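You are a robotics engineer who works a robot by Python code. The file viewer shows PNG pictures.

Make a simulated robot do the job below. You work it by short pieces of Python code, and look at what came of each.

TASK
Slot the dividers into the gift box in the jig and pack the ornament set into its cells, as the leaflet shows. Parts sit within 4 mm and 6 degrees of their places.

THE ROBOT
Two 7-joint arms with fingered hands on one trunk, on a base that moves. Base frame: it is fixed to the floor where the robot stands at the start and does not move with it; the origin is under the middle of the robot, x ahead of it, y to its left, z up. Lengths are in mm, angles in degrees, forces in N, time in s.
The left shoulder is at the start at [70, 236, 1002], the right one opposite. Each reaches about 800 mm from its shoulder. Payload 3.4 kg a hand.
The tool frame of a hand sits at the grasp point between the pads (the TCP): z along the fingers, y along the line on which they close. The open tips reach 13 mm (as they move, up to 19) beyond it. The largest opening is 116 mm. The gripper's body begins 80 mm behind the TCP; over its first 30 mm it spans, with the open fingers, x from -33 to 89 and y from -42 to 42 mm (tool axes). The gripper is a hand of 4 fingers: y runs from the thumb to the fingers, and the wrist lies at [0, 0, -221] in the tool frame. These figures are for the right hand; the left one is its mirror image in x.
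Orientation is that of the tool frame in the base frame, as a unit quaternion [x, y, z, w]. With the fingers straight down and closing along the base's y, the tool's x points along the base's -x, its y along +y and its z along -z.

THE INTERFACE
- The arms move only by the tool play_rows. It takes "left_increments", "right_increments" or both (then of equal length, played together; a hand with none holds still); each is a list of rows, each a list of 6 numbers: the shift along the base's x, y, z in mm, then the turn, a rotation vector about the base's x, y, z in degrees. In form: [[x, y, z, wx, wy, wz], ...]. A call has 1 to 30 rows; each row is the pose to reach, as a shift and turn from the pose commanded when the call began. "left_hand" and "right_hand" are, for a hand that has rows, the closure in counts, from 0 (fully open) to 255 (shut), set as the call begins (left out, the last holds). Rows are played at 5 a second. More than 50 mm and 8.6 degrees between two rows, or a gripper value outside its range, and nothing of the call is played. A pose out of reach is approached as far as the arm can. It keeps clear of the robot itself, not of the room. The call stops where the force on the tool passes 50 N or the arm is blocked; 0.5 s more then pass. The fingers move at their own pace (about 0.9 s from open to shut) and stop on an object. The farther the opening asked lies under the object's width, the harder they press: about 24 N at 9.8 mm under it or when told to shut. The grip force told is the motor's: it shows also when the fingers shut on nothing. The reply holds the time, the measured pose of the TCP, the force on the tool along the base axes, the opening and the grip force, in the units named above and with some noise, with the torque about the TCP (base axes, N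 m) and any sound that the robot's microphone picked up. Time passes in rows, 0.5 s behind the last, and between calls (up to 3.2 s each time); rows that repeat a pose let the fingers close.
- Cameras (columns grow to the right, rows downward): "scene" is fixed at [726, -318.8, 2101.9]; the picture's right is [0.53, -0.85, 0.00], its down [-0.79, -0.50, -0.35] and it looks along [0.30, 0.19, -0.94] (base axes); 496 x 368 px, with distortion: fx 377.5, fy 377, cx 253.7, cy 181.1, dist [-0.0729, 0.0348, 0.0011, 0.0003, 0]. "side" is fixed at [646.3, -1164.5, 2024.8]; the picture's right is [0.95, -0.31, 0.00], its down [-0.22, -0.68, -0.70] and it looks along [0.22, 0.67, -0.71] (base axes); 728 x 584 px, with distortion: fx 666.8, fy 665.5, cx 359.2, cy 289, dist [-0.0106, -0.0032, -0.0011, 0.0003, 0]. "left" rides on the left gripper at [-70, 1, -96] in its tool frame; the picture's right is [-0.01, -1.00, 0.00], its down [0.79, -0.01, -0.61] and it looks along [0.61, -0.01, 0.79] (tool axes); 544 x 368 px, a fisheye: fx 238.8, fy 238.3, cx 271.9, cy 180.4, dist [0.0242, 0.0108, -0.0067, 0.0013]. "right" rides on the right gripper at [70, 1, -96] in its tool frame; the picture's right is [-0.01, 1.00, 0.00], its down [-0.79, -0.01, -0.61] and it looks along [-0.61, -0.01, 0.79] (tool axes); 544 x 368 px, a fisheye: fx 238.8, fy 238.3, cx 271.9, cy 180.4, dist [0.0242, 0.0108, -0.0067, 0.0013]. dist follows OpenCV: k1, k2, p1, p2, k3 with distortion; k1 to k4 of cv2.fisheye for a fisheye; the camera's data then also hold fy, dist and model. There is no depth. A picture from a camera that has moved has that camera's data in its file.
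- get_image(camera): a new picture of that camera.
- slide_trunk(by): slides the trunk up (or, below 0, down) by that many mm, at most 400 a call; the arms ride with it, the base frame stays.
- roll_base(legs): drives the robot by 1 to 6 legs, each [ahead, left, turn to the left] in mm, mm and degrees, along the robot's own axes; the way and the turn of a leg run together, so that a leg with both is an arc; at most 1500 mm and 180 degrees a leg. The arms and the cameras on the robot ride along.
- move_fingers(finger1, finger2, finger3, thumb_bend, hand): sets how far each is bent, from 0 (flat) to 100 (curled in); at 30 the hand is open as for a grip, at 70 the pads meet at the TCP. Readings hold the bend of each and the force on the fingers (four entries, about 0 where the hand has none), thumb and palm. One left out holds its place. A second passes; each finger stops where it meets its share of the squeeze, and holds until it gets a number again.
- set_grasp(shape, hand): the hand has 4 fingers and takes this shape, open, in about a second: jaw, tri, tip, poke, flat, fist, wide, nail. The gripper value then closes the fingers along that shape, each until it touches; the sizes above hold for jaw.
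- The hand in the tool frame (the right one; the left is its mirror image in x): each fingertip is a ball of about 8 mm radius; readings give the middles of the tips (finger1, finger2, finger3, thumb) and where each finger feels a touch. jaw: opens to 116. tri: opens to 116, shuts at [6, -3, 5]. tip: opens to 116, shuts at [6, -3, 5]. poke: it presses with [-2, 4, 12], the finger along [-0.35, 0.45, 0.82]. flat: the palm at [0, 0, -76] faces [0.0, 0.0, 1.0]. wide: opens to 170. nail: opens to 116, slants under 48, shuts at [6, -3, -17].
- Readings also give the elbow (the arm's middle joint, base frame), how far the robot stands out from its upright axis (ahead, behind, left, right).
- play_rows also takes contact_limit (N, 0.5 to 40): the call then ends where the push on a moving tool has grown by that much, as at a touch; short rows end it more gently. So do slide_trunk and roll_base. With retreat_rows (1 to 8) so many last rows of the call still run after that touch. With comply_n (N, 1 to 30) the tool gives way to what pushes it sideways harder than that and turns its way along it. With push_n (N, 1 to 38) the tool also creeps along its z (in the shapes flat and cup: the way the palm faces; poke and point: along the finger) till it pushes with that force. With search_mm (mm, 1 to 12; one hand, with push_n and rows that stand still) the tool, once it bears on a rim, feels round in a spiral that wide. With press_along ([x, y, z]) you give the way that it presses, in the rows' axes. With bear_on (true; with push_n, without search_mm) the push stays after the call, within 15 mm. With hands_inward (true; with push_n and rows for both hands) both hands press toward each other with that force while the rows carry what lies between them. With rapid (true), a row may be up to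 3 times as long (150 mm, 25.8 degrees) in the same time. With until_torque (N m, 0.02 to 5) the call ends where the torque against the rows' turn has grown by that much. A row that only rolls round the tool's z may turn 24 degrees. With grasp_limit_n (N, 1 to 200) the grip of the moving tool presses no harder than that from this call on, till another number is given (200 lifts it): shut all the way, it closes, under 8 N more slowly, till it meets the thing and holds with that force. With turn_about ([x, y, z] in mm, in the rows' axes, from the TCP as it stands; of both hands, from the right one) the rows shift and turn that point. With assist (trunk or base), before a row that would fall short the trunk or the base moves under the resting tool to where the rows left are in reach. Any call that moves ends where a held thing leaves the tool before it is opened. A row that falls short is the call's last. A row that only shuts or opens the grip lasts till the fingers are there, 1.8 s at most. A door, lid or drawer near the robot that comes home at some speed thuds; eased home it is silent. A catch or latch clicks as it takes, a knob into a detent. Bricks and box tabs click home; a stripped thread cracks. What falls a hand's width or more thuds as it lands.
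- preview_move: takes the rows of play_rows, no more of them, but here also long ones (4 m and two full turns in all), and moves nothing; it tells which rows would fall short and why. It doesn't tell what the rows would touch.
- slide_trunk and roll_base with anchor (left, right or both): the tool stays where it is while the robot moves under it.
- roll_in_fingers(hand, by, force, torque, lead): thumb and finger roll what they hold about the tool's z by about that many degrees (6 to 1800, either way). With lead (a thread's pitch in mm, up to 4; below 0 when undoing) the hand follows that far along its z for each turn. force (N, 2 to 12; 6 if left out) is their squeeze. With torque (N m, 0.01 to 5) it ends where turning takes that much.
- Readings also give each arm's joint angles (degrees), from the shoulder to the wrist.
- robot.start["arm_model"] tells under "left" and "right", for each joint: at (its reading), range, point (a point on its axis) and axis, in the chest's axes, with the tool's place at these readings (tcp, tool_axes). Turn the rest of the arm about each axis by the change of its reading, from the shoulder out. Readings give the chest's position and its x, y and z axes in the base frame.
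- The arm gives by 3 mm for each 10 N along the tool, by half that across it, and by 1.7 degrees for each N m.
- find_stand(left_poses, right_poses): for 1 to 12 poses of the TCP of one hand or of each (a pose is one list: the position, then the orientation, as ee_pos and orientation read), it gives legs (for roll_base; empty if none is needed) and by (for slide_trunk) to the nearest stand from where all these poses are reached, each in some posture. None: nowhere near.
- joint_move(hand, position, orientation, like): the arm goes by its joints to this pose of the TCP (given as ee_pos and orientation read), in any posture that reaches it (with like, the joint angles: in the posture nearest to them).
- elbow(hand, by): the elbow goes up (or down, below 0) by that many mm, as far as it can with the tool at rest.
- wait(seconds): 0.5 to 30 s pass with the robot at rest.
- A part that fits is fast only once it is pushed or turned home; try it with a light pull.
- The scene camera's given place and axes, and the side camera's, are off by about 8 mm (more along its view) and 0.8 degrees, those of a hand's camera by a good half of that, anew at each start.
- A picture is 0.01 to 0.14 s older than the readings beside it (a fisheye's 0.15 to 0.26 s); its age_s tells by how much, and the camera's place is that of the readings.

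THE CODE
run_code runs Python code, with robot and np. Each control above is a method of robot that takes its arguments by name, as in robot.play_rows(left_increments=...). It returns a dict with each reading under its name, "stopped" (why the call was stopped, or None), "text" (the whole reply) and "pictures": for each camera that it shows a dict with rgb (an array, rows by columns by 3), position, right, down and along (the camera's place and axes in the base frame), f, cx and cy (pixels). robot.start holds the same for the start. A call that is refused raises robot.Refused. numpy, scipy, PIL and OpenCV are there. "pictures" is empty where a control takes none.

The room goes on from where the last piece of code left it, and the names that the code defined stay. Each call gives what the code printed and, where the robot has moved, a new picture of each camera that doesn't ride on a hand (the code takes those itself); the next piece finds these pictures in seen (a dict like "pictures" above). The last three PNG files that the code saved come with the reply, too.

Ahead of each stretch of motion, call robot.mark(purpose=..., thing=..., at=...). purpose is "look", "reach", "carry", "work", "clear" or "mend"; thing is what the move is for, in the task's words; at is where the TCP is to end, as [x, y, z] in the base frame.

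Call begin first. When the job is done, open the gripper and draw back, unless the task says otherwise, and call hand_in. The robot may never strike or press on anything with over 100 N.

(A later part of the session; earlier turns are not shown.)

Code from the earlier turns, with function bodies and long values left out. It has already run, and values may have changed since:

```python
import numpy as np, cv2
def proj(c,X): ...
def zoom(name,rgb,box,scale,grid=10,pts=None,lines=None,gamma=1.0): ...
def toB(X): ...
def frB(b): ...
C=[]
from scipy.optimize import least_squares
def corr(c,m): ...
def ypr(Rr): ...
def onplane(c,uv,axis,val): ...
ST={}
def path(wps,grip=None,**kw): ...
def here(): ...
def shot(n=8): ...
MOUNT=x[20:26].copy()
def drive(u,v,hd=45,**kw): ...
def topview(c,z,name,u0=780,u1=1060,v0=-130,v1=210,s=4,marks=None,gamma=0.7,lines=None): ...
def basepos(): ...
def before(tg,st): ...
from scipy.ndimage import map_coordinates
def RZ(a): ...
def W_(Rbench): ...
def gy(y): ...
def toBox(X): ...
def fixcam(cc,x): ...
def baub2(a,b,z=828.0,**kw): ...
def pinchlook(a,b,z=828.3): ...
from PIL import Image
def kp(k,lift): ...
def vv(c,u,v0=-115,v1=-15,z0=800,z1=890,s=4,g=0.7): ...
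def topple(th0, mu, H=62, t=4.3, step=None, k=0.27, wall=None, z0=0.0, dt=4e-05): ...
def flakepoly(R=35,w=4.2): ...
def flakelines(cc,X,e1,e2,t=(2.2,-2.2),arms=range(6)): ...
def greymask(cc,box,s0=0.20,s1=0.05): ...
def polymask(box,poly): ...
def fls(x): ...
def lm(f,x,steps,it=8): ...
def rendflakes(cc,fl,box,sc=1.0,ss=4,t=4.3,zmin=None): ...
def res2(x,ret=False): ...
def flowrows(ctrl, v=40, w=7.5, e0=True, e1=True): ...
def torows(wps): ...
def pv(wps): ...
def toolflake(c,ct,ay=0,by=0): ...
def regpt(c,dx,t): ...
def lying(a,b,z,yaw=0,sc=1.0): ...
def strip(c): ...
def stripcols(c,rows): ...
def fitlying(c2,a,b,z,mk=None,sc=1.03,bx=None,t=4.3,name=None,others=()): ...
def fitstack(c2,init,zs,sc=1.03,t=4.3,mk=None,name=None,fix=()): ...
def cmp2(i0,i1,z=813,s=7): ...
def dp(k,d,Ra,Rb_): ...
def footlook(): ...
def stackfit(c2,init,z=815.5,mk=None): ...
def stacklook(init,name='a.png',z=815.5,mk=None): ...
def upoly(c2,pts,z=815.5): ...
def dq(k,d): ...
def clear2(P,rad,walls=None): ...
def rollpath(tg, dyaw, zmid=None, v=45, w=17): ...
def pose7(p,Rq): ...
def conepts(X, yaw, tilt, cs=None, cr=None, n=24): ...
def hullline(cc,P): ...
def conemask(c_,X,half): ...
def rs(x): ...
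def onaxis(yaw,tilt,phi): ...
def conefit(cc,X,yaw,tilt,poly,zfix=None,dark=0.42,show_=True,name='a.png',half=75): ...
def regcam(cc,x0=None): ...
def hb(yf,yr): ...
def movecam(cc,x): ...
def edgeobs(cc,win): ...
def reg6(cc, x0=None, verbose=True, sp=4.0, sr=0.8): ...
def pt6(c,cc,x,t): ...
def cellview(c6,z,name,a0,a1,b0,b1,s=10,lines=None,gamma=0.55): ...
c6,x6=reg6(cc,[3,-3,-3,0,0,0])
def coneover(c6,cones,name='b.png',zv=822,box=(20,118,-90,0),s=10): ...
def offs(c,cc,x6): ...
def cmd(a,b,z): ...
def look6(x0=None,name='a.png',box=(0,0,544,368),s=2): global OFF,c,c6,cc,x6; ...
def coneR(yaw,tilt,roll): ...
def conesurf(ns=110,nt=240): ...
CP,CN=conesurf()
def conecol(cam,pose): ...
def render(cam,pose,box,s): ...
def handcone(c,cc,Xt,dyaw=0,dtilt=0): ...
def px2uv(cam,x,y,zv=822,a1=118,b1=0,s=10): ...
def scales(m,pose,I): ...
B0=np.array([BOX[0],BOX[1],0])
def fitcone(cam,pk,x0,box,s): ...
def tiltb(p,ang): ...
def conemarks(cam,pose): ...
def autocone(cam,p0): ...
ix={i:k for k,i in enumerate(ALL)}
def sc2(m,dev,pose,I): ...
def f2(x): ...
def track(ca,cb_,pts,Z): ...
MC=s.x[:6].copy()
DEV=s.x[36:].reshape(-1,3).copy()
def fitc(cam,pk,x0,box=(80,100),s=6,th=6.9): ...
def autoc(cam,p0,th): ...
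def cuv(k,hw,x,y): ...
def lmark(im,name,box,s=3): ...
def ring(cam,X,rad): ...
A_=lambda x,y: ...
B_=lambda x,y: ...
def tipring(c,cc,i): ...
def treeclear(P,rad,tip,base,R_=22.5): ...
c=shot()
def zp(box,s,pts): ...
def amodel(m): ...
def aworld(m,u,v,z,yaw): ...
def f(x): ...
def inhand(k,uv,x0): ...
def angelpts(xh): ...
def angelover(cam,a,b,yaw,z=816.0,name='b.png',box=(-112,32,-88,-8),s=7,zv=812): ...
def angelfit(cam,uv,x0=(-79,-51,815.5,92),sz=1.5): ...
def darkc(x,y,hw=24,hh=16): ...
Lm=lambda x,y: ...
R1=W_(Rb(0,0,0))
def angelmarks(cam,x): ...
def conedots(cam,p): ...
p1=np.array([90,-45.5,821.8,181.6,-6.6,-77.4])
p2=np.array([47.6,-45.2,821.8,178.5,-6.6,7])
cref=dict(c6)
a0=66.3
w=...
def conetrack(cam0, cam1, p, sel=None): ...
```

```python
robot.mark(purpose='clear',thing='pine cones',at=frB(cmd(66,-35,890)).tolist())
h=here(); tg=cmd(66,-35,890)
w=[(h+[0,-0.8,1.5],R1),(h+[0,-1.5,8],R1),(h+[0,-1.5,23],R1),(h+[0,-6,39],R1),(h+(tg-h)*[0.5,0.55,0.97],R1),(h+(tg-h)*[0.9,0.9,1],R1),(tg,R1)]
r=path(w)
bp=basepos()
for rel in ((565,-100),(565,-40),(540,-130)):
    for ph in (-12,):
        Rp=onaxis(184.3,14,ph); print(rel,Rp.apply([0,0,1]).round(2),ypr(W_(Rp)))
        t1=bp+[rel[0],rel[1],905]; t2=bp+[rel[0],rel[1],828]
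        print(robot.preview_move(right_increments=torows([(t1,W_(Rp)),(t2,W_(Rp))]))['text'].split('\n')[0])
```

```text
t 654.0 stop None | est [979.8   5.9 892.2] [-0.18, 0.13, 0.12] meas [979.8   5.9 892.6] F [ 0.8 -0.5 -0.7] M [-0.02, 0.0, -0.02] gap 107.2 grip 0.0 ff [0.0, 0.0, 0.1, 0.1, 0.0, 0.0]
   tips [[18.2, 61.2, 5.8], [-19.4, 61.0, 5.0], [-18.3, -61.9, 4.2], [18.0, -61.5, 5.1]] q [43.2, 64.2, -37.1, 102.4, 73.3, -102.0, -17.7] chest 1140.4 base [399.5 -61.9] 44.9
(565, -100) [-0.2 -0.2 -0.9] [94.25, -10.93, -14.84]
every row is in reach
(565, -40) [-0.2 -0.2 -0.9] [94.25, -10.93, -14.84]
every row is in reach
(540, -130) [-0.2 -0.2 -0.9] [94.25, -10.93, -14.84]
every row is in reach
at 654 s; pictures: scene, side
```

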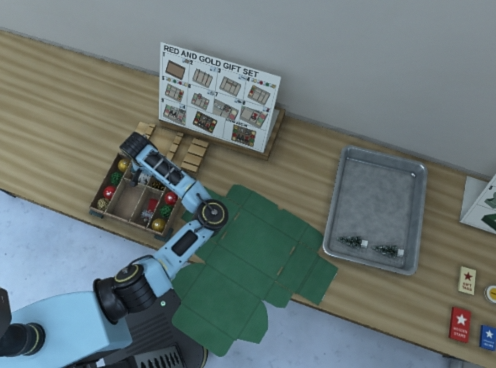

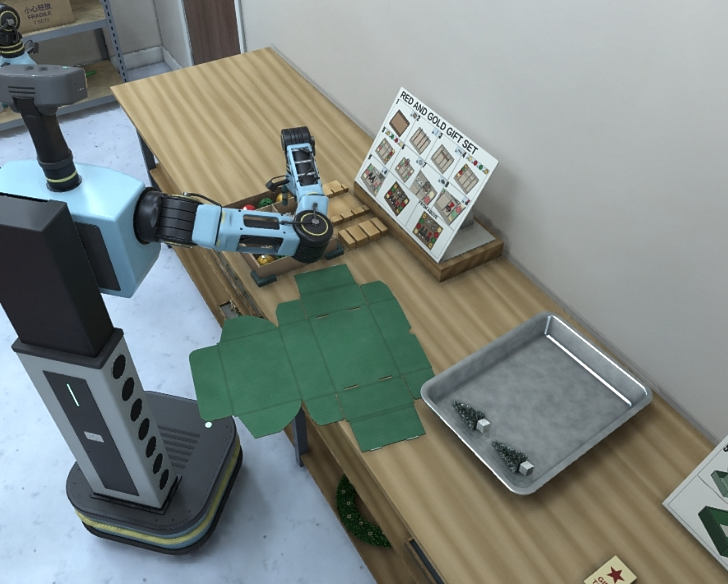

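```python
look6()
d2=conetrack(cref,c6,p2); d1=conetrack(cref,c6,p1)
q1=p1+[d1[0],d1[1],0,d1[2],0,0]; q2=p2+[d2[0],d2[1],0,d2[2],0,0]; print(q1,q2)
coneover(c6,[(q1[0],q1[1],821,q1[3],-6),(q2[0],q2[1],821,q2[3],-6)])
```

```text
shot 205
   reg6 [1.84, 0.87, -0.86, 0.08, -0.19, 0.09] {'a28': (51, 0.3), 'a108': (45, -0.4), 'b-142': (2, 0.1), 'b-81': (26, -0.5), 'b-14': (37, 0.1), 'b81': (17, 0.1)} rms 0.22
tcp [ 65.4 -33.5 891.6] OFF [ 2.2  1.1 -0.1]
tips [[47.3, 27.8, 885.9], [84.9, 27.5, 886.9], [83.6, -95.4, 887.3], [47.3, -94.9, 886.2]]
moved [-2.1  4.2 -2.4] ncc 0.88 512
moved [0.4 4.  0.4] ncc 0.89 799
[ 90.4 -41.5 821.8 182.   -6.6 -77.4] [ 46.5 -41.  821.8 176.1  -6.6   7. ]
at 654 s; pictures: a.png, b.png
```

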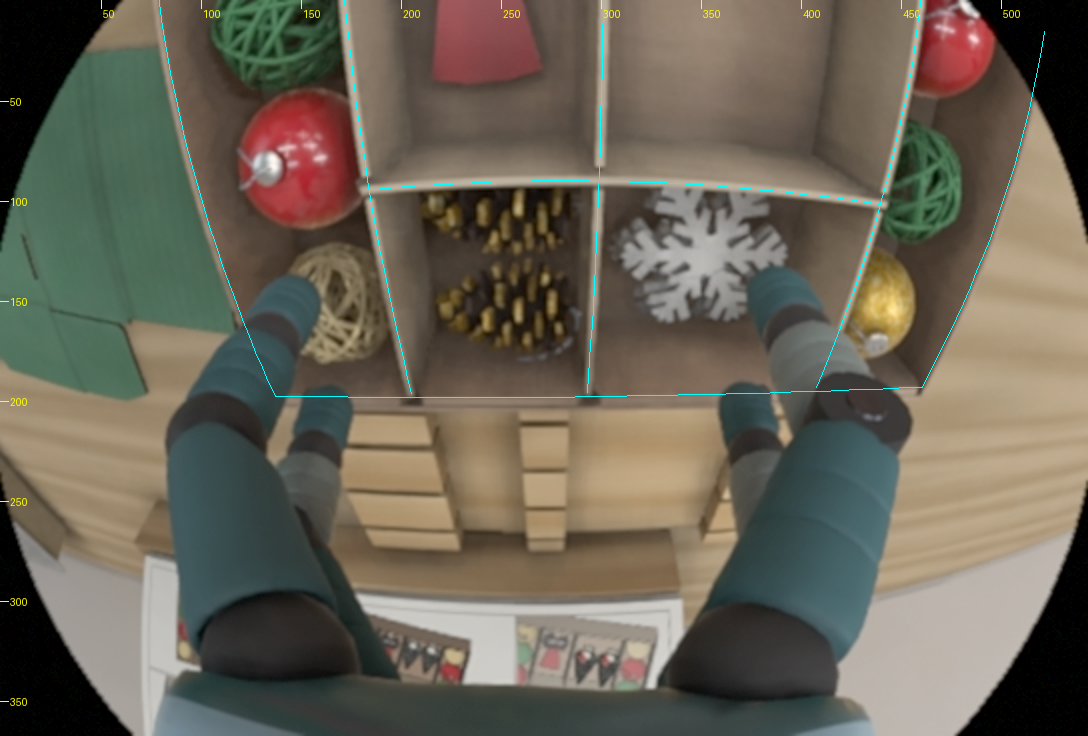

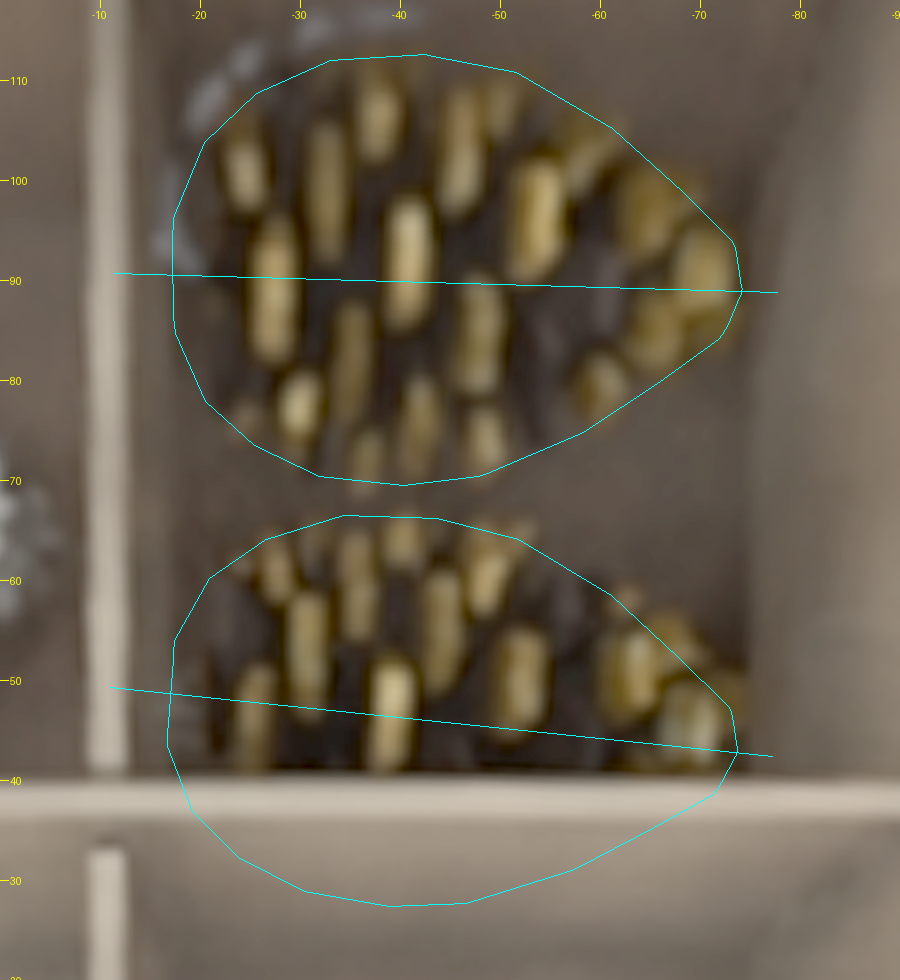

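```python
Rp=onaxis(184.3,14,-12); XT=np.array([1005.5,-738,825.]); gT=XT-Rp.apply([0,0,5]); print(gT)
robot.mark(purpose='reach',thing='tree',at=frB(gT).tolist())
TRAYST=(455,-630); pre=before(gT-Rp.apply([0,0,72]),TRAYST); print(pre,here())
w=flowrows([(pre,W_(Rp))],v=40,w=8.2); pv(w)
r=path(w,grip=gy(31))
if not r['stopped'] and np.linalg.norm(toB(ST['m'])-pre)<6:
    r=drive(*TRAYST)
```

```text
[1006.4 -736.7  829.7]
[ 964.6 -150.5  898.1] [979.8   5.9 891.6]
14 every row is in reach
t 657.4 stop None | est [ 964.2 -150.3  898.4] [94.16, -11.05, -14.74] meas [ 964.  -150.2  898.5] F [-0.4  0.6 -1.3] M [0.04, 0.0, -0.01] gap 45.9 grip 0.0 ff [0.0, 0.0, 0.1, 0.1, 0.0, 0.0]
   tips [[19.3, 30.0, 4.7], [-19.2, 31.9, 4.1], [-18.9, -30.3, 4.7], [17.8, -31.0, 4.7]] q [33.0, 87.5, -36.8, 104.5, 89.7, -104.9, -121.6] chest 1139.9 base [399.5 -61.9] 44.9
t 661.1 stop None | est [1018.8 -722.7  898.6] [93.97, -11.03, -14.64] meas [1018.8 -722.7  898.6] F [-0.2 -0.1  0. ] M [0.01, -0.01, 0.0] gap 45.9 grip 0.0 ff [0.1, 0.0, 0.0, 0.0, 0.0, 0.1]
   tips [[19.3, 30.0, 4.7], [-19.2, 31.9, 4.1], [-18.9, -30.3, 4.7], [17.8, -31.0, 4.7]] q [33.0, 87.4, -36.8, 104.5, 89.6, -104.9, -121.5] chest 1139.2 base [ 453.5 -632.9] 44.8
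at 661 s; pictures: scene, side
```

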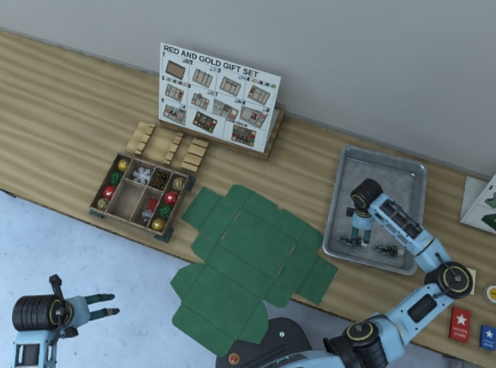

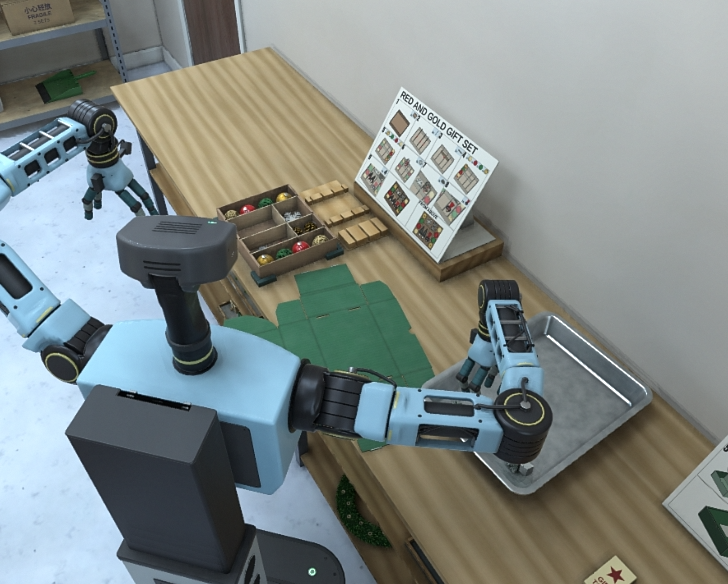

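```python
c=shot(); cc=corr(c,MOUNT); print(toB(cc['position']))
Image.fromarray(c['rgb']).resize((1088,736)).point(lambda v:255*(v/255)**0.7).save('a.png')
topview(cc,822,'b.png',930,1070,-800,-640,7,gamma=0.7)
```

```text
shot 206
[1038.  -770.8 1007.5]
at 661 s; pictures: a.png, b.png
```

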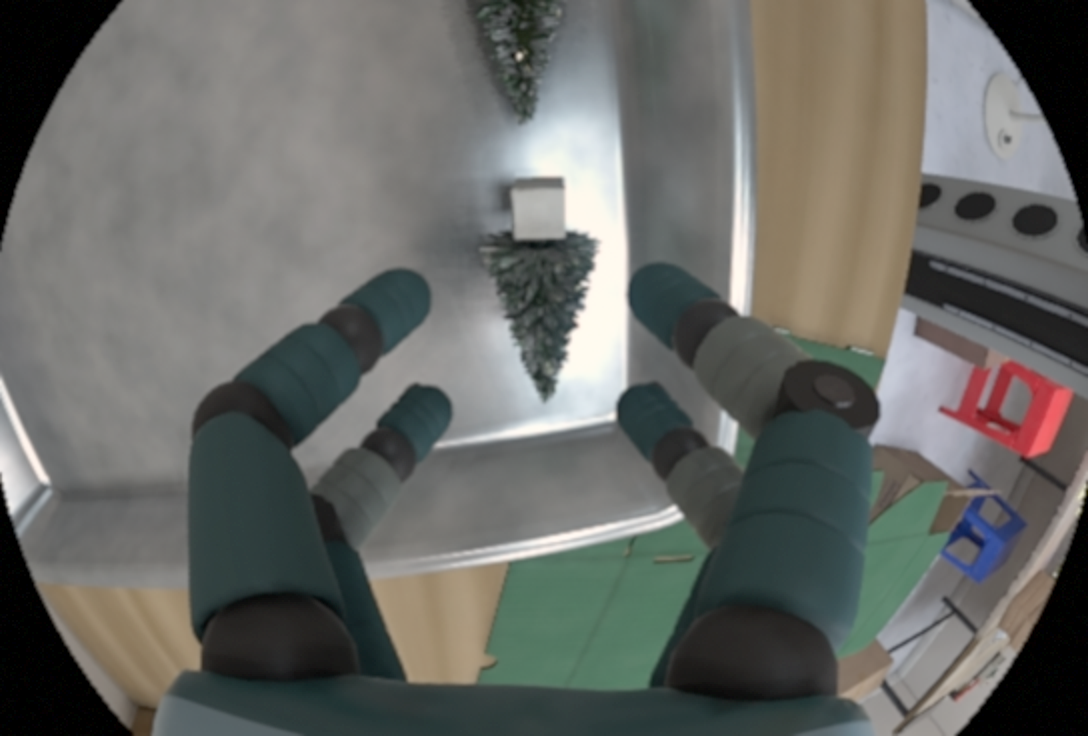

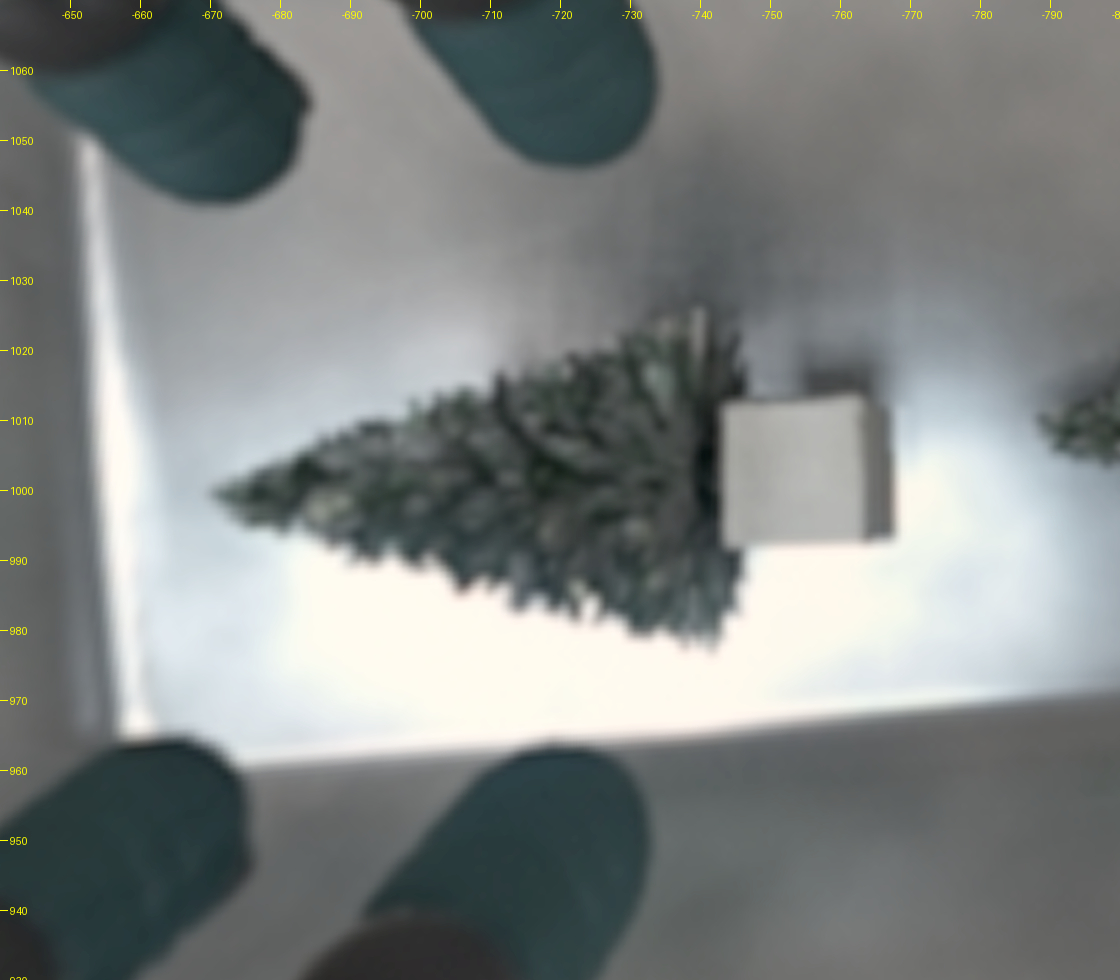

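```python
zoom('a.png',c['rgb'],(225,75,385,215),7,grid=10,gamma=0.7)
for z in (850,855,860): print(z,onplane(cc,[[366,100],[369,130],[373,100],[377,100]],2,z).round(0).tolist())
print(onplane(cc,[[312,100],[313,140]],2,807))
c73=corr(C[73],MOUNT); c169=corr(C[169],MOUNT); c190=corr(C[190],MOUNT)
zoom('b.png',c169['rgb'],(90,0,190,80),11,grid=10,gamma=0.7)
zoom('c.png',c73['rgb'],(40,60,150,200),8,grid=10,gamma=0.7)
```

```text
850 [[934.0, -763.0, 850.0], [928.0, -740.0, 850.0], [927.0, -764.0, 850.0], [924.0, -764.0, 850.0]]
855 [[937.0, -763.0, 855.0], [932.0, -741.0, 855.0], [931.0, -764.0, 855.0], [927.0, -764.0, 855.0]]
860 [[941.0, -764.0, 860.0], [935.0, -742.0, 860.0], [934.0, -764.0, 860.0], [931.0, -764.0, 860.0]]
[[ 961.4 -758.   807. ]
 [ 958.4 -721.4  807. ]]
at 661 s; pictures: a.png, b.png, c.png
```

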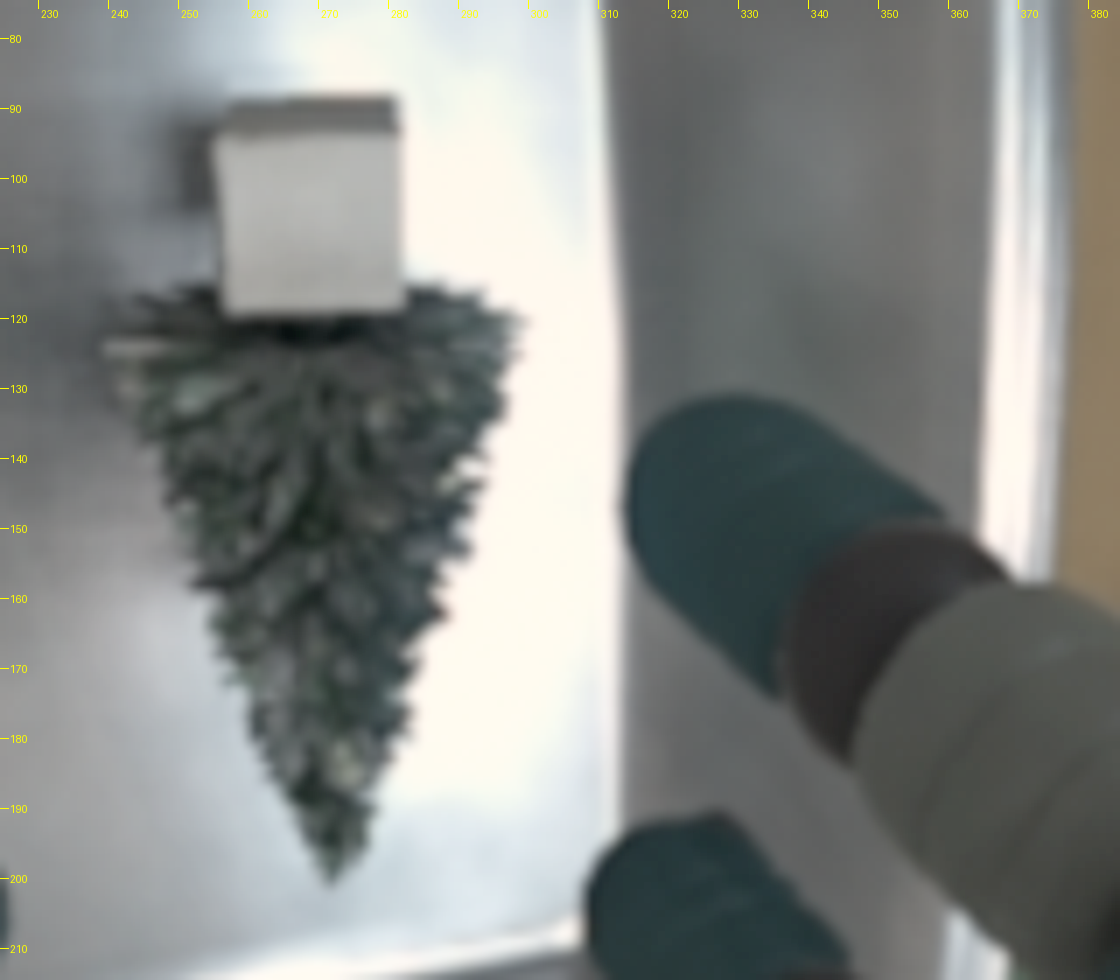

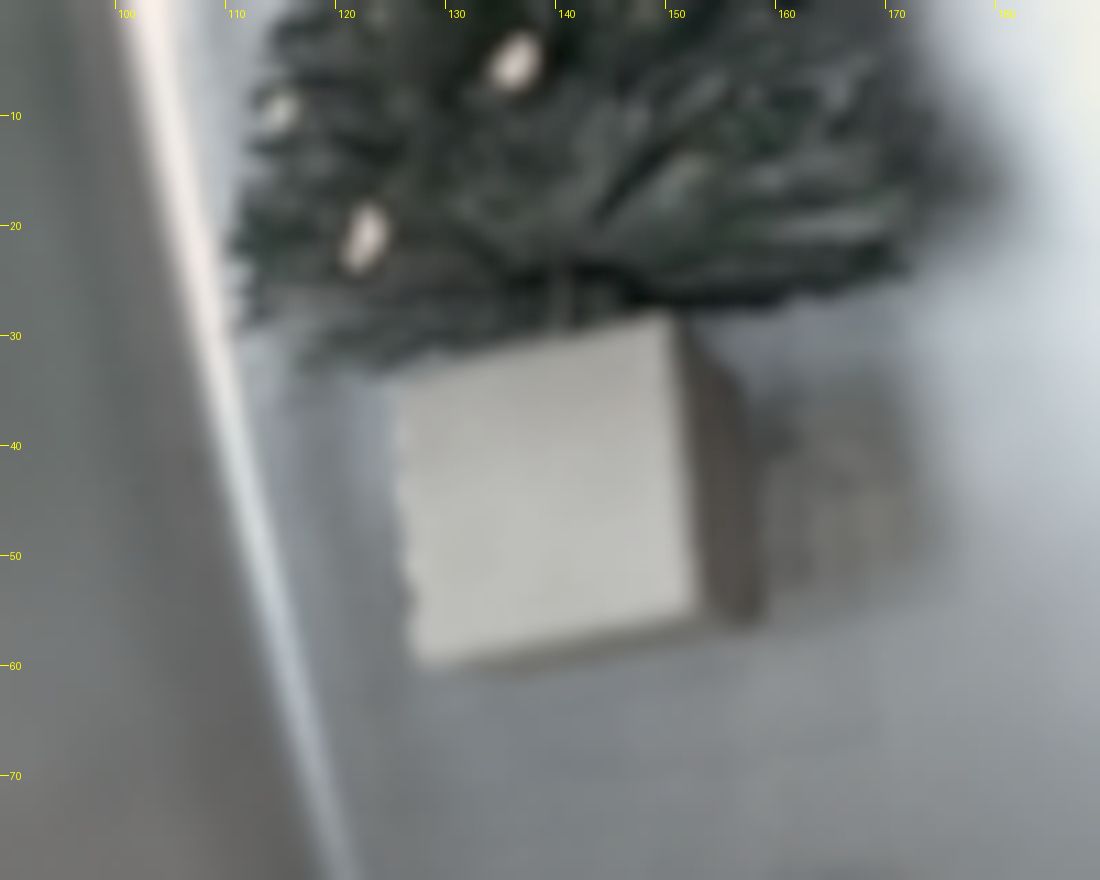

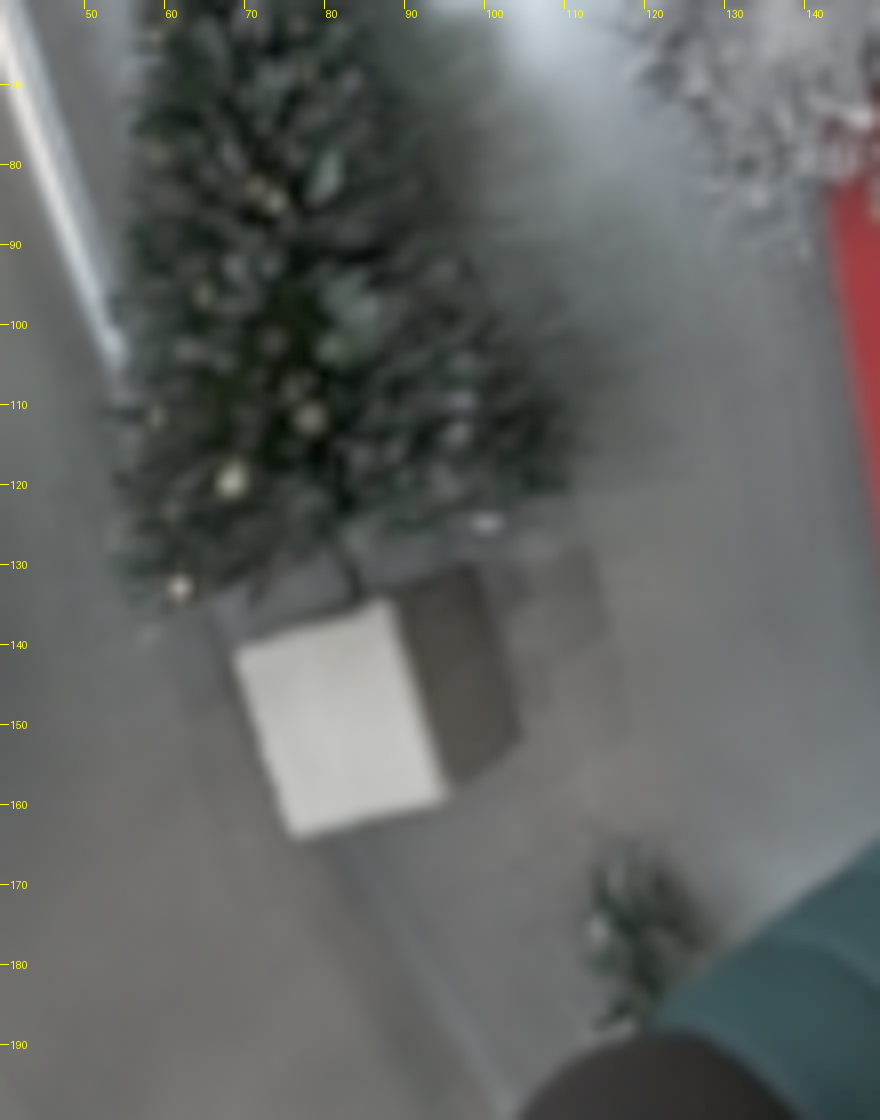

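```python
def treeR(yaw,tilt,roll): return onaxis(yaw,tilt,roll)     # x from tip to cube, z into the cube's top face
def treepts(m):
    s_,l_,L=m; h_=s_/2
    # origin: middle of the cube; names: (end/inner, side, top/bottom); +y is the tray's -u side
    D={}
    for n1,x in (('e',l_/2),('i',-l_/2)):
        for n2,y in (('p',-h_),('m',h_)):
            for n3,z in (('t',-h_),('b',h_)): D[n1+n2+n3]=np.array([x,y,z])
    D['tip']=np.array([-L,0,0.]); return D
print(onaxis(184,14,-10).apply([0,1,0]))
TO={206:((225,75),7,dict(ept=(212,142),emt=(400,132),ipt=(222,318),imt=(407,316),epb=(232,100),emb=(397,94),tip=(331,888))),
    169:((90,0),11,dict(imt=(392,378),ipt=(672,310),ept=(700,614),emt=(413,670),ipb=(748,385),epb=(765,625))),
    73:((40,60),8,dict(imt=(234,650),ipt=(387,597),ept=(449,800),emt=(290,840),ipb=(472,560),epb=(523,738)))}
tipobs={73:cuv(73,75,33,80)[1],190:np.array([347/2-.5,166/2-.5])}
def f(x):
    D=treepts(x[:3]); R_=treeR(*x[6:9]); e=[]
    for j,k in enumerate((206,169,73,190)):
        cam=movecam(corr(C[k],MOUNT),x[9+6*j:15+6*j])
        if k in TO:
            box,s_,pk=TO[k]; e.append((proj(cam,frB(R_.apply([D[n] for n in pk])+x[3:6]))-zp(box,s_,pk.values())).ravel()/0.4)
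        if k in tipobs: e.append((proj(cam,frB([R_.apply(D['tip'])+x[3:6]]))[0]-tipobs[k])/1.0)
    return np.r_[np.concatenate(e),(x[9:].reshape(-1,6)/np.array([[0.2]*3+[0.05]*3]+[[2,2,2,.3,.3,.3]]*3)).ravel()]
s=least_squares(f,np.r_[19,19,92,1005,-756,826,184,13,-10,np.zeros(24)],loss='soft_l1'); print(s.x[:9].round(1),s.x[9:].reshape(-1,6).round(1),np.sqrt(np.mean(s.fun**2)))
print(np.sqrt(np.diag(np.linalg.inv(s.jac.T@s.jac)))[:9].round(1)); MT=s.x[:3].copy(); T1=s.x[3:9].copy()
print('tip',treeR(*T1[3:]).apply(treepts(MT)['tip'])+T1[:3])
def treelines(cam,pose,R_=None,rim=-15,rr=23):
    D=treepts(MT); R_=treeR(*pose[3:]) if R_ is None else R_; T=lambda P:proj(cam,frB(R_.apply(P)+pose[:3])); t=np.linspace(0,2*np.pi,40)
    rimp=np.c_[np.full(40,rim),rr*np.cos(t),rr*np.sin(t)]
    return [T([D[n] for n in ('ept','emt','imt','ipt','ept','epb','emb','emt')]),T([[rim,rr,0],D['tip'],[rim,-rr,0]]),T(rimp)]
zoom('a.png',c['rgb'],(225,75,385,215),7,grid=10,gamma=0.7,lines=treelines(cc,T1))
zoom('c.png',c73['rgb'],(20,10,150,200),6,grid=10,gamma=0.7,lines=treelines(movecam(c73,s.x[21:27]),T1))
```

```text
[-1.  -0.   0.2]
[  18.6   19.    95.5 1003.9 -756.4  829.6  184.4   12.   -13.8] [[-0.   0.  -0.  -0.   0.  -0. ]
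 [ 0.9 -0.1  0.2  0.  -0.   0. ]
 [ 1.3  0.6  1.   0.1 -0.1 -0. ]
 [-0.4 -1.2  0.4 -0.1  0.   0. ]] 0.9470963051815848
[0.3 0.3 1.4 0.6 0.3 2.4 0.3 0.6 0.7]
tip [ 996.7 -663.2  809.7]
at 661 s; pictures: a.png, c.png
```

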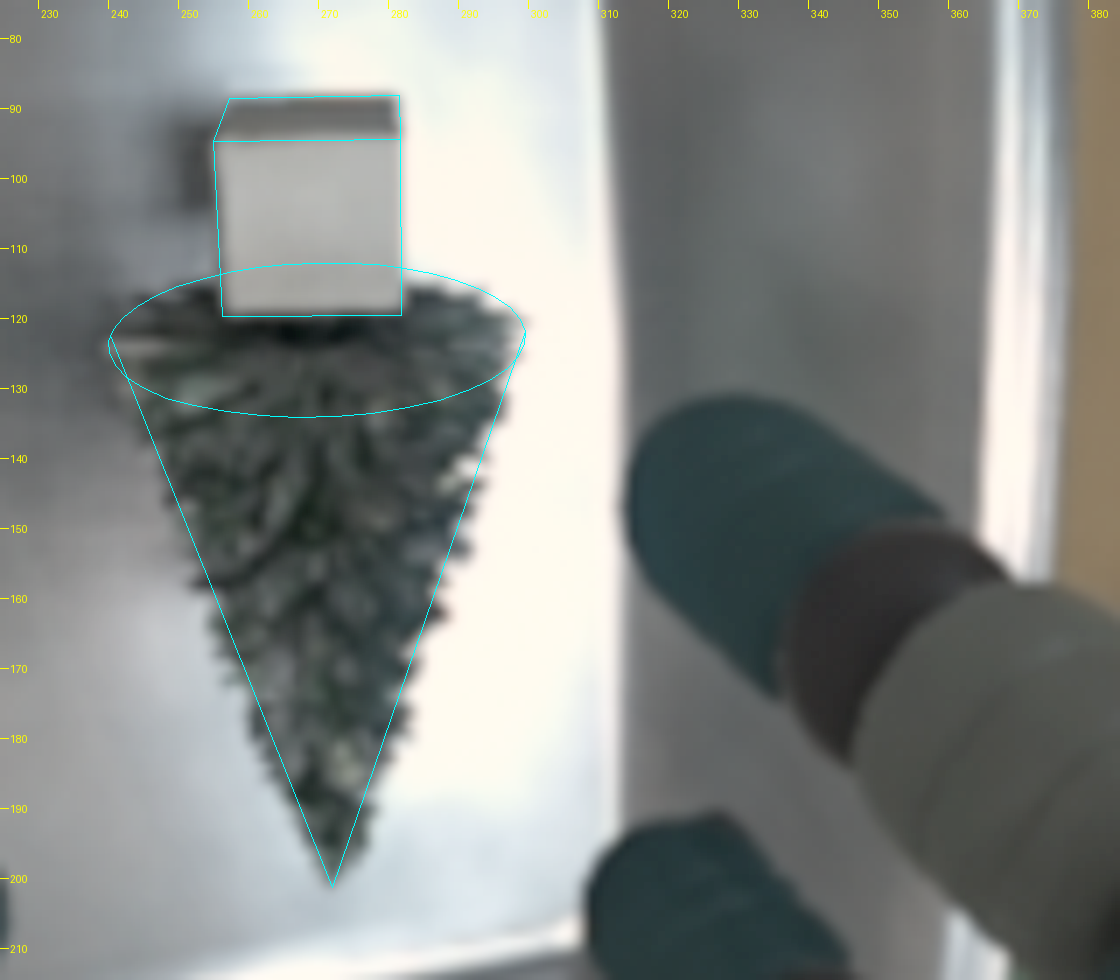

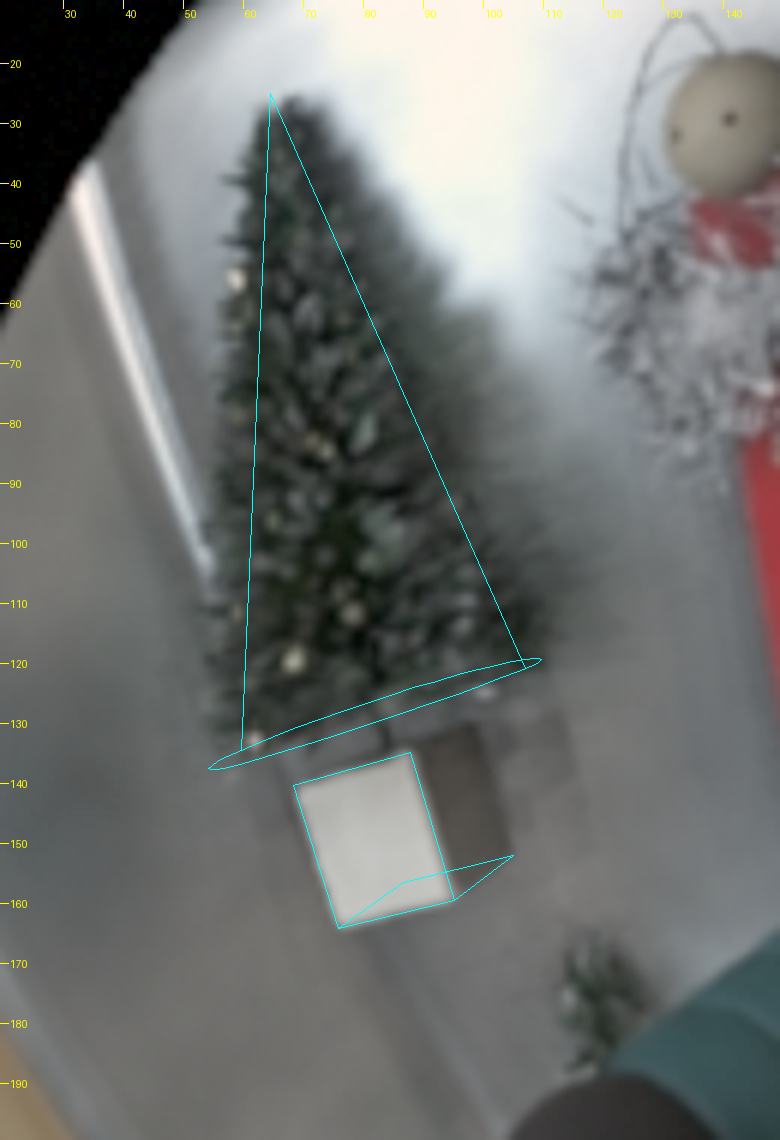

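```python
Rp=treeR(*T1[3:]); offT=np.array([22.5,0,6.5])   # cube's middle in the tool frame
gT=T1[:3]-Rp.apply(offT); tg=gT-Rp.apply([0,0,28]); print(gT,tg,here())
w=flowrows([(tg-Rp.apply([0,0,18]),W_(Rp)),(tg,W_(Rp))],v=22,w=6)
r=path(w,grip=gy(29))
```

```text
[1003.6 -733.   831.1] [1009.9 -726.8  857.7] [1018.8 -722.7  898.6]
t 662.3 stop None | est [1010.4 -726.5  856.5] [94.44, -12.91, -12.98] meas [1010.6 -726.5  856.2] F [ 1.2 -0.1  0.2] M [0.02, 0.01, 0.02] gap 43.1 grip 0.1 ff [0.0, 0.0, 0.0, 0.1, 0.0, 0.0]
   tips [[18.6, 28.4, 4.4], [-18.7, 29.1, 4.7], [-18.1, -29.2, 4.9], [18.1, -29.0, 2.8]] q [28.4, 88.7, -40.1, 104.0, 90.8, -96.5, -123.3] chest 1140.0 base [ 453.4 -633. ] 44.8
at 662 s; pictures: scene, side
```

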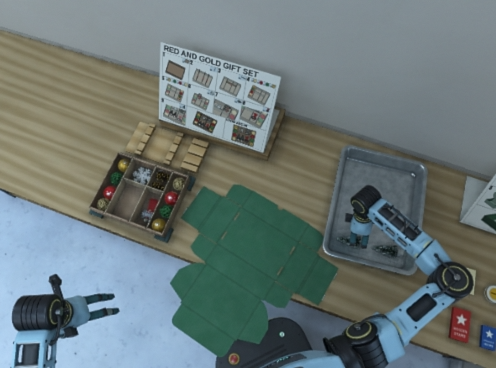

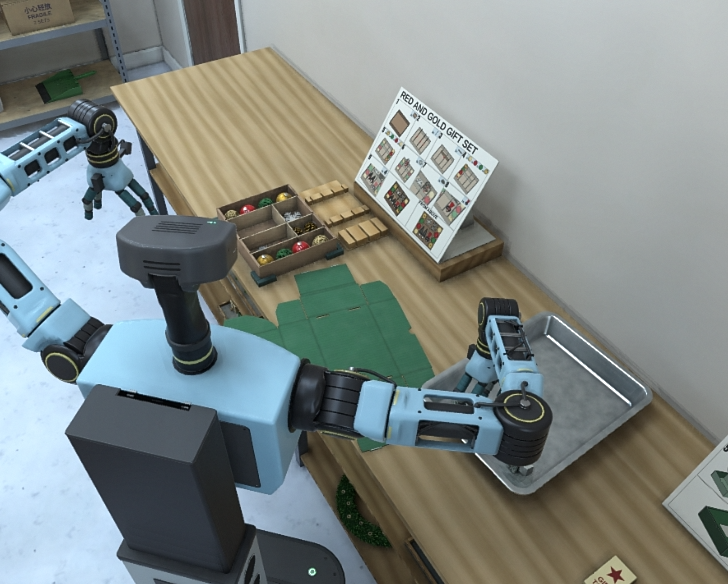

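```python
c=shot(); cc=corr(c,MOUNT)
zoom('a.png',c['rgb'],(190,70,350,250),6,grid=10,gamma=0.7,lines=treelines(cc,T1))
```

```text
shot 207
at 662 s; pictures: a.png
```

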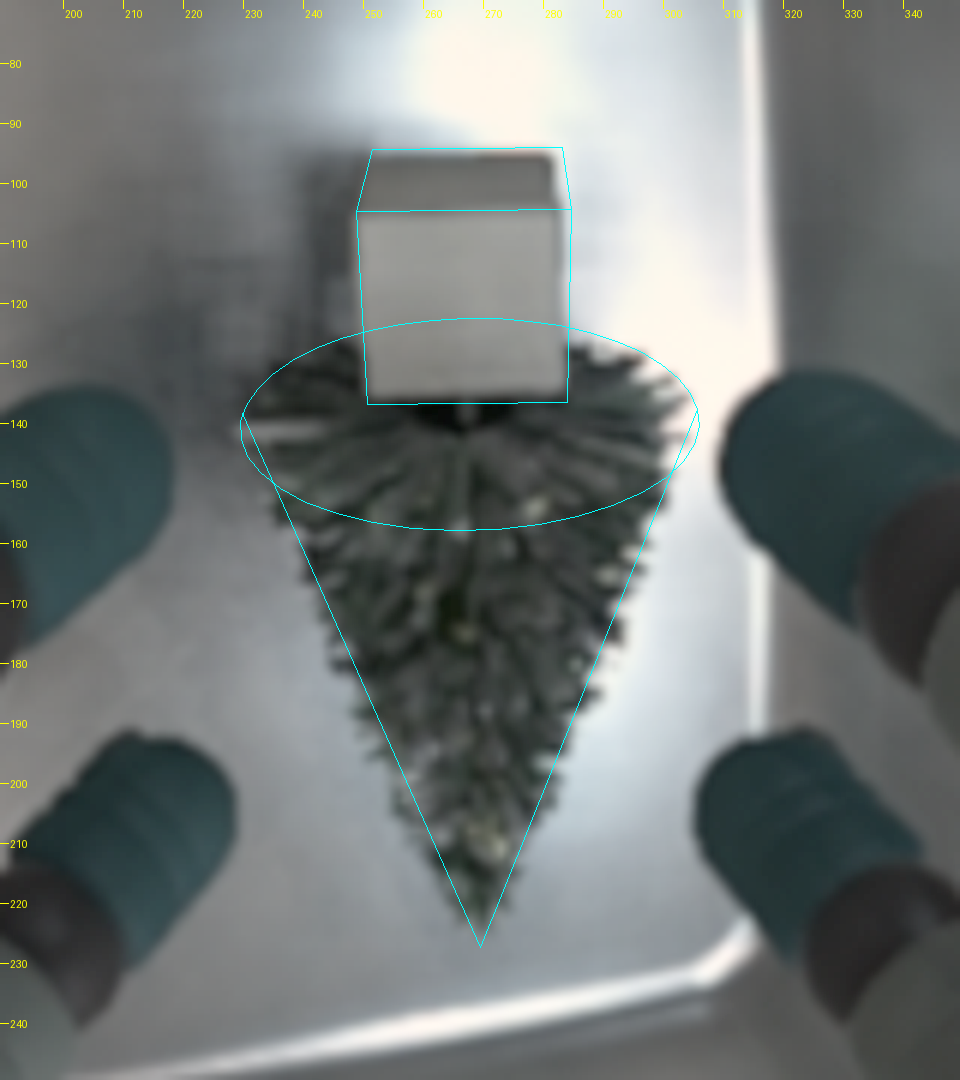

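```python
TO[207]=((190,70),6,dict(ept=(356,217),emt=(563,213),ipt=(366,399),imt=(565,397),epb=(373,156),emb=(554,152),tip=(478,928)))
KS=(207,206,169,73,190)
def f(x):
    D=treepts(x[:3]); R_=treeR(*x[6:9]); e=[]
    for j,k in enumerate(KS):
        cam=movecam(corr(C[k],MOUNT),x[9+6*j:15+6*j])
        if k in TO:
            box,s_,pk=TO[k]; e.append((proj(cam,frB(R_.apply([D[n] for n in pk])+x[3:6]))-zp(box,s_,pk.values())).ravel()/0.4)
        if k in tipobs: e.append((proj(cam,frB([R_.apply(D['tip'])+x[3:6]]))[0]-tipobs[k])/1.5)
    return np.r_[np.concatenate(e),(x[9:].reshape(-1,6)/np.array([[0.2]*3+[0.05]*3]+[[1.3,1.3,1.3,.2,.2,.2]]+[[2,2,2,.3,.3,.3]]*3)).ravel()]
s=least_squares(f,np.r_[MT,T1,np.zeros(30)],loss='soft_l1'); print(s.x[:9].round(1),s.x[9:].reshape(-1,6).round(1),np.sqrt(np.mean(s.fun**2)))
print(np.sqrt(np.diag(np.linalg.inv(s.jac.T@s.jac)))[:9].round(1)); print(s.fun[:28].round(1))
MT=s.x[:3].copy(); T1=s.x[3:9].copy(); print('tip',treeR(*T1[3:]).apply(treepts(MT)['tip'])+T1[:3])
zoom('a.png',c['rgb'],(230,85,305,150),13,grid=10,gamma=0.7,lines=treelines(cc,T1))
```

```text
[  18.6   18.9   95.  1003.3 -755.7  825.6  184.5   12.2  -13.6] [[ 0.  -0.   0.1  0.   0.  -0. ]
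 [-0.6  0.9 -4.9 -0.   0.   0. ]
 [ 0.8  0.6 -2.7  0.1 -0.1  0. ]
 [ 0.5  1.2 -2.7  0.1 -0.2 -0.1]
 [ 0.1 -0.4  0.  -0.  -0.   0. ]] 0.9445294206418728
[0.3 0.3 1.3 0.5 0.4 1.9 0.2 0.5 0.5]
[ 0.  -0.7  0.4 -0.2  0.4  0.6 -1.6  0.5 -0.7 -0.7  0.7 -0.1  0.2  0.8  0.3  0.3  0.3  2.7  0.1 -0.3 -1.8 -0.4 -1.2 -0.6  0.8  0.5  0.5 -0.7]
tip [ 996.  -663.1  805.5]
at 662 s; pictures: a.png
```

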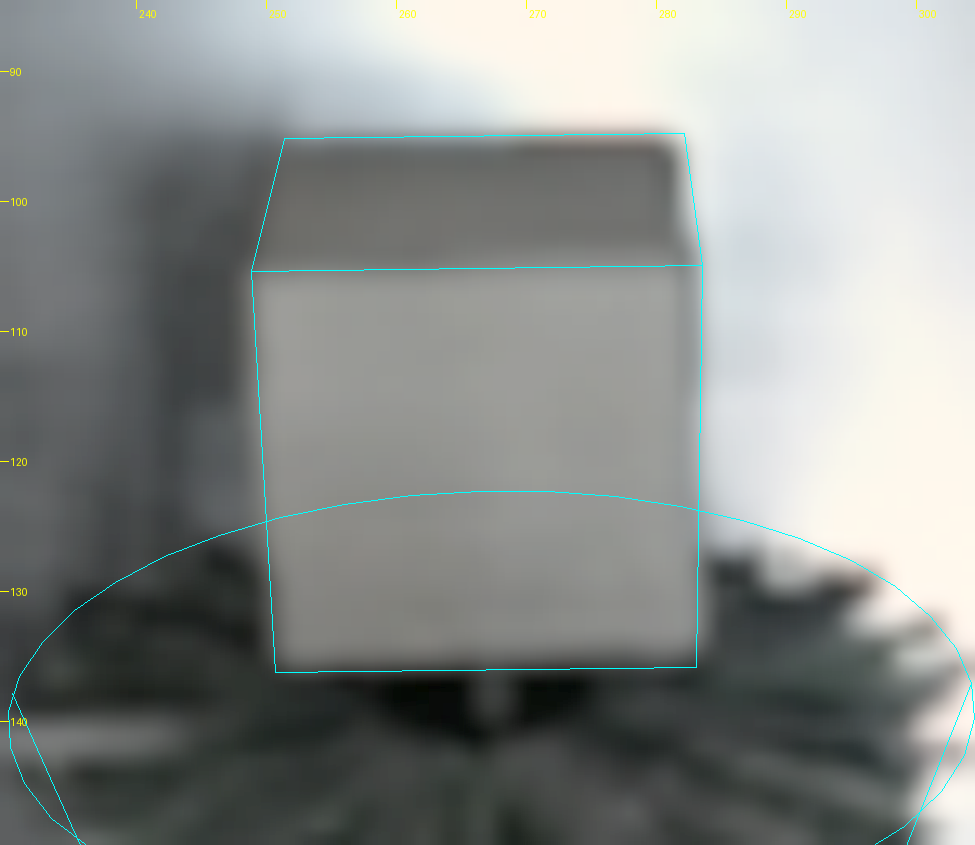

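```python
T1=np.array([1003.6,-756.0,828.6,184.5,12.1,-13.7]); Rp=treeR(*T1[3:]); gT=T1[:3]-Rp.apply(offT); h=here()
r=path([(h+(gT-h)*k,W_(Rp)) for k in (0.15,0.42,0.7,0.88,0.97,1.0)])
```

```text
t 663.8 stop None | est [1003.1 -733.3  831.1] [94.47, -12.83, -13.08] meas [1003.  -733.6  831.5] F [-0.2  0.8 -0.5] M [0.01, -0.03, 0.0] gap 43.1 grip 0.1 ff [0.0, 0.0, 0.1, 0.0, 0.0, 0.0]
   tips [[18.6, 28.4, 4.4], [-18.7, 29.1, 4.7], [-18.1, -29.2, 4.9], [18.1, -29.0, 2.8]] q [25.6, 89.7, -42.6, 104.7, 90.1, -91.1, -123.3] chest 1140.0 base [ 453.4 -633. ] 44.8
at 664 s; pictures: scene, side
```

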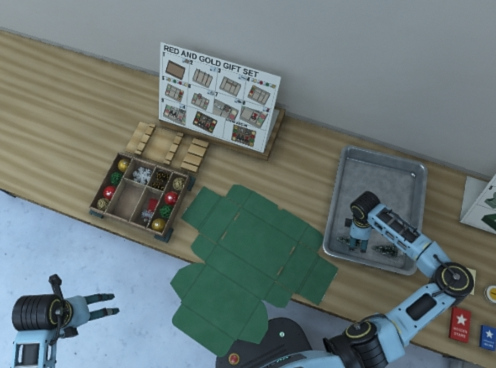

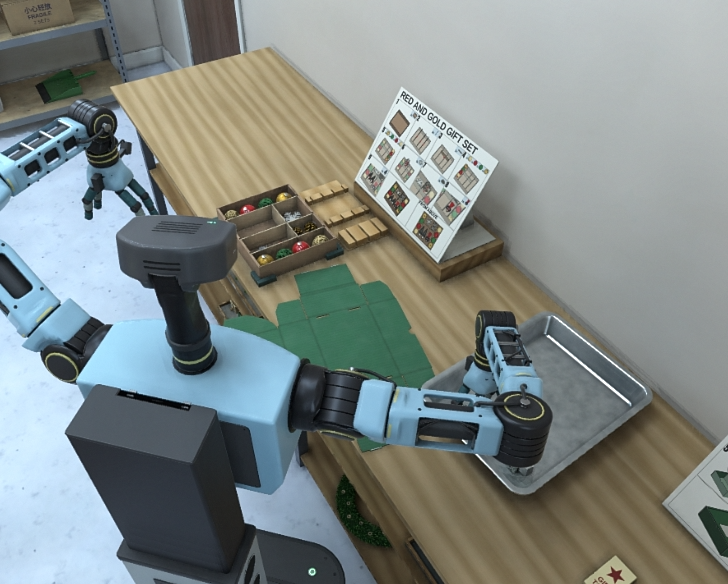

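```python
c=shot(); cc=corr(c,MOUNT)
zoom('a.png',c['rgb'],(190,90,350,270),6,grid=10,gamma=0.7,lines=treelines(cc,T1)+[tipring(c,cc,i) for i in range(4)])
```

```text
shot 208
at 664 s; pictures: a.png
```

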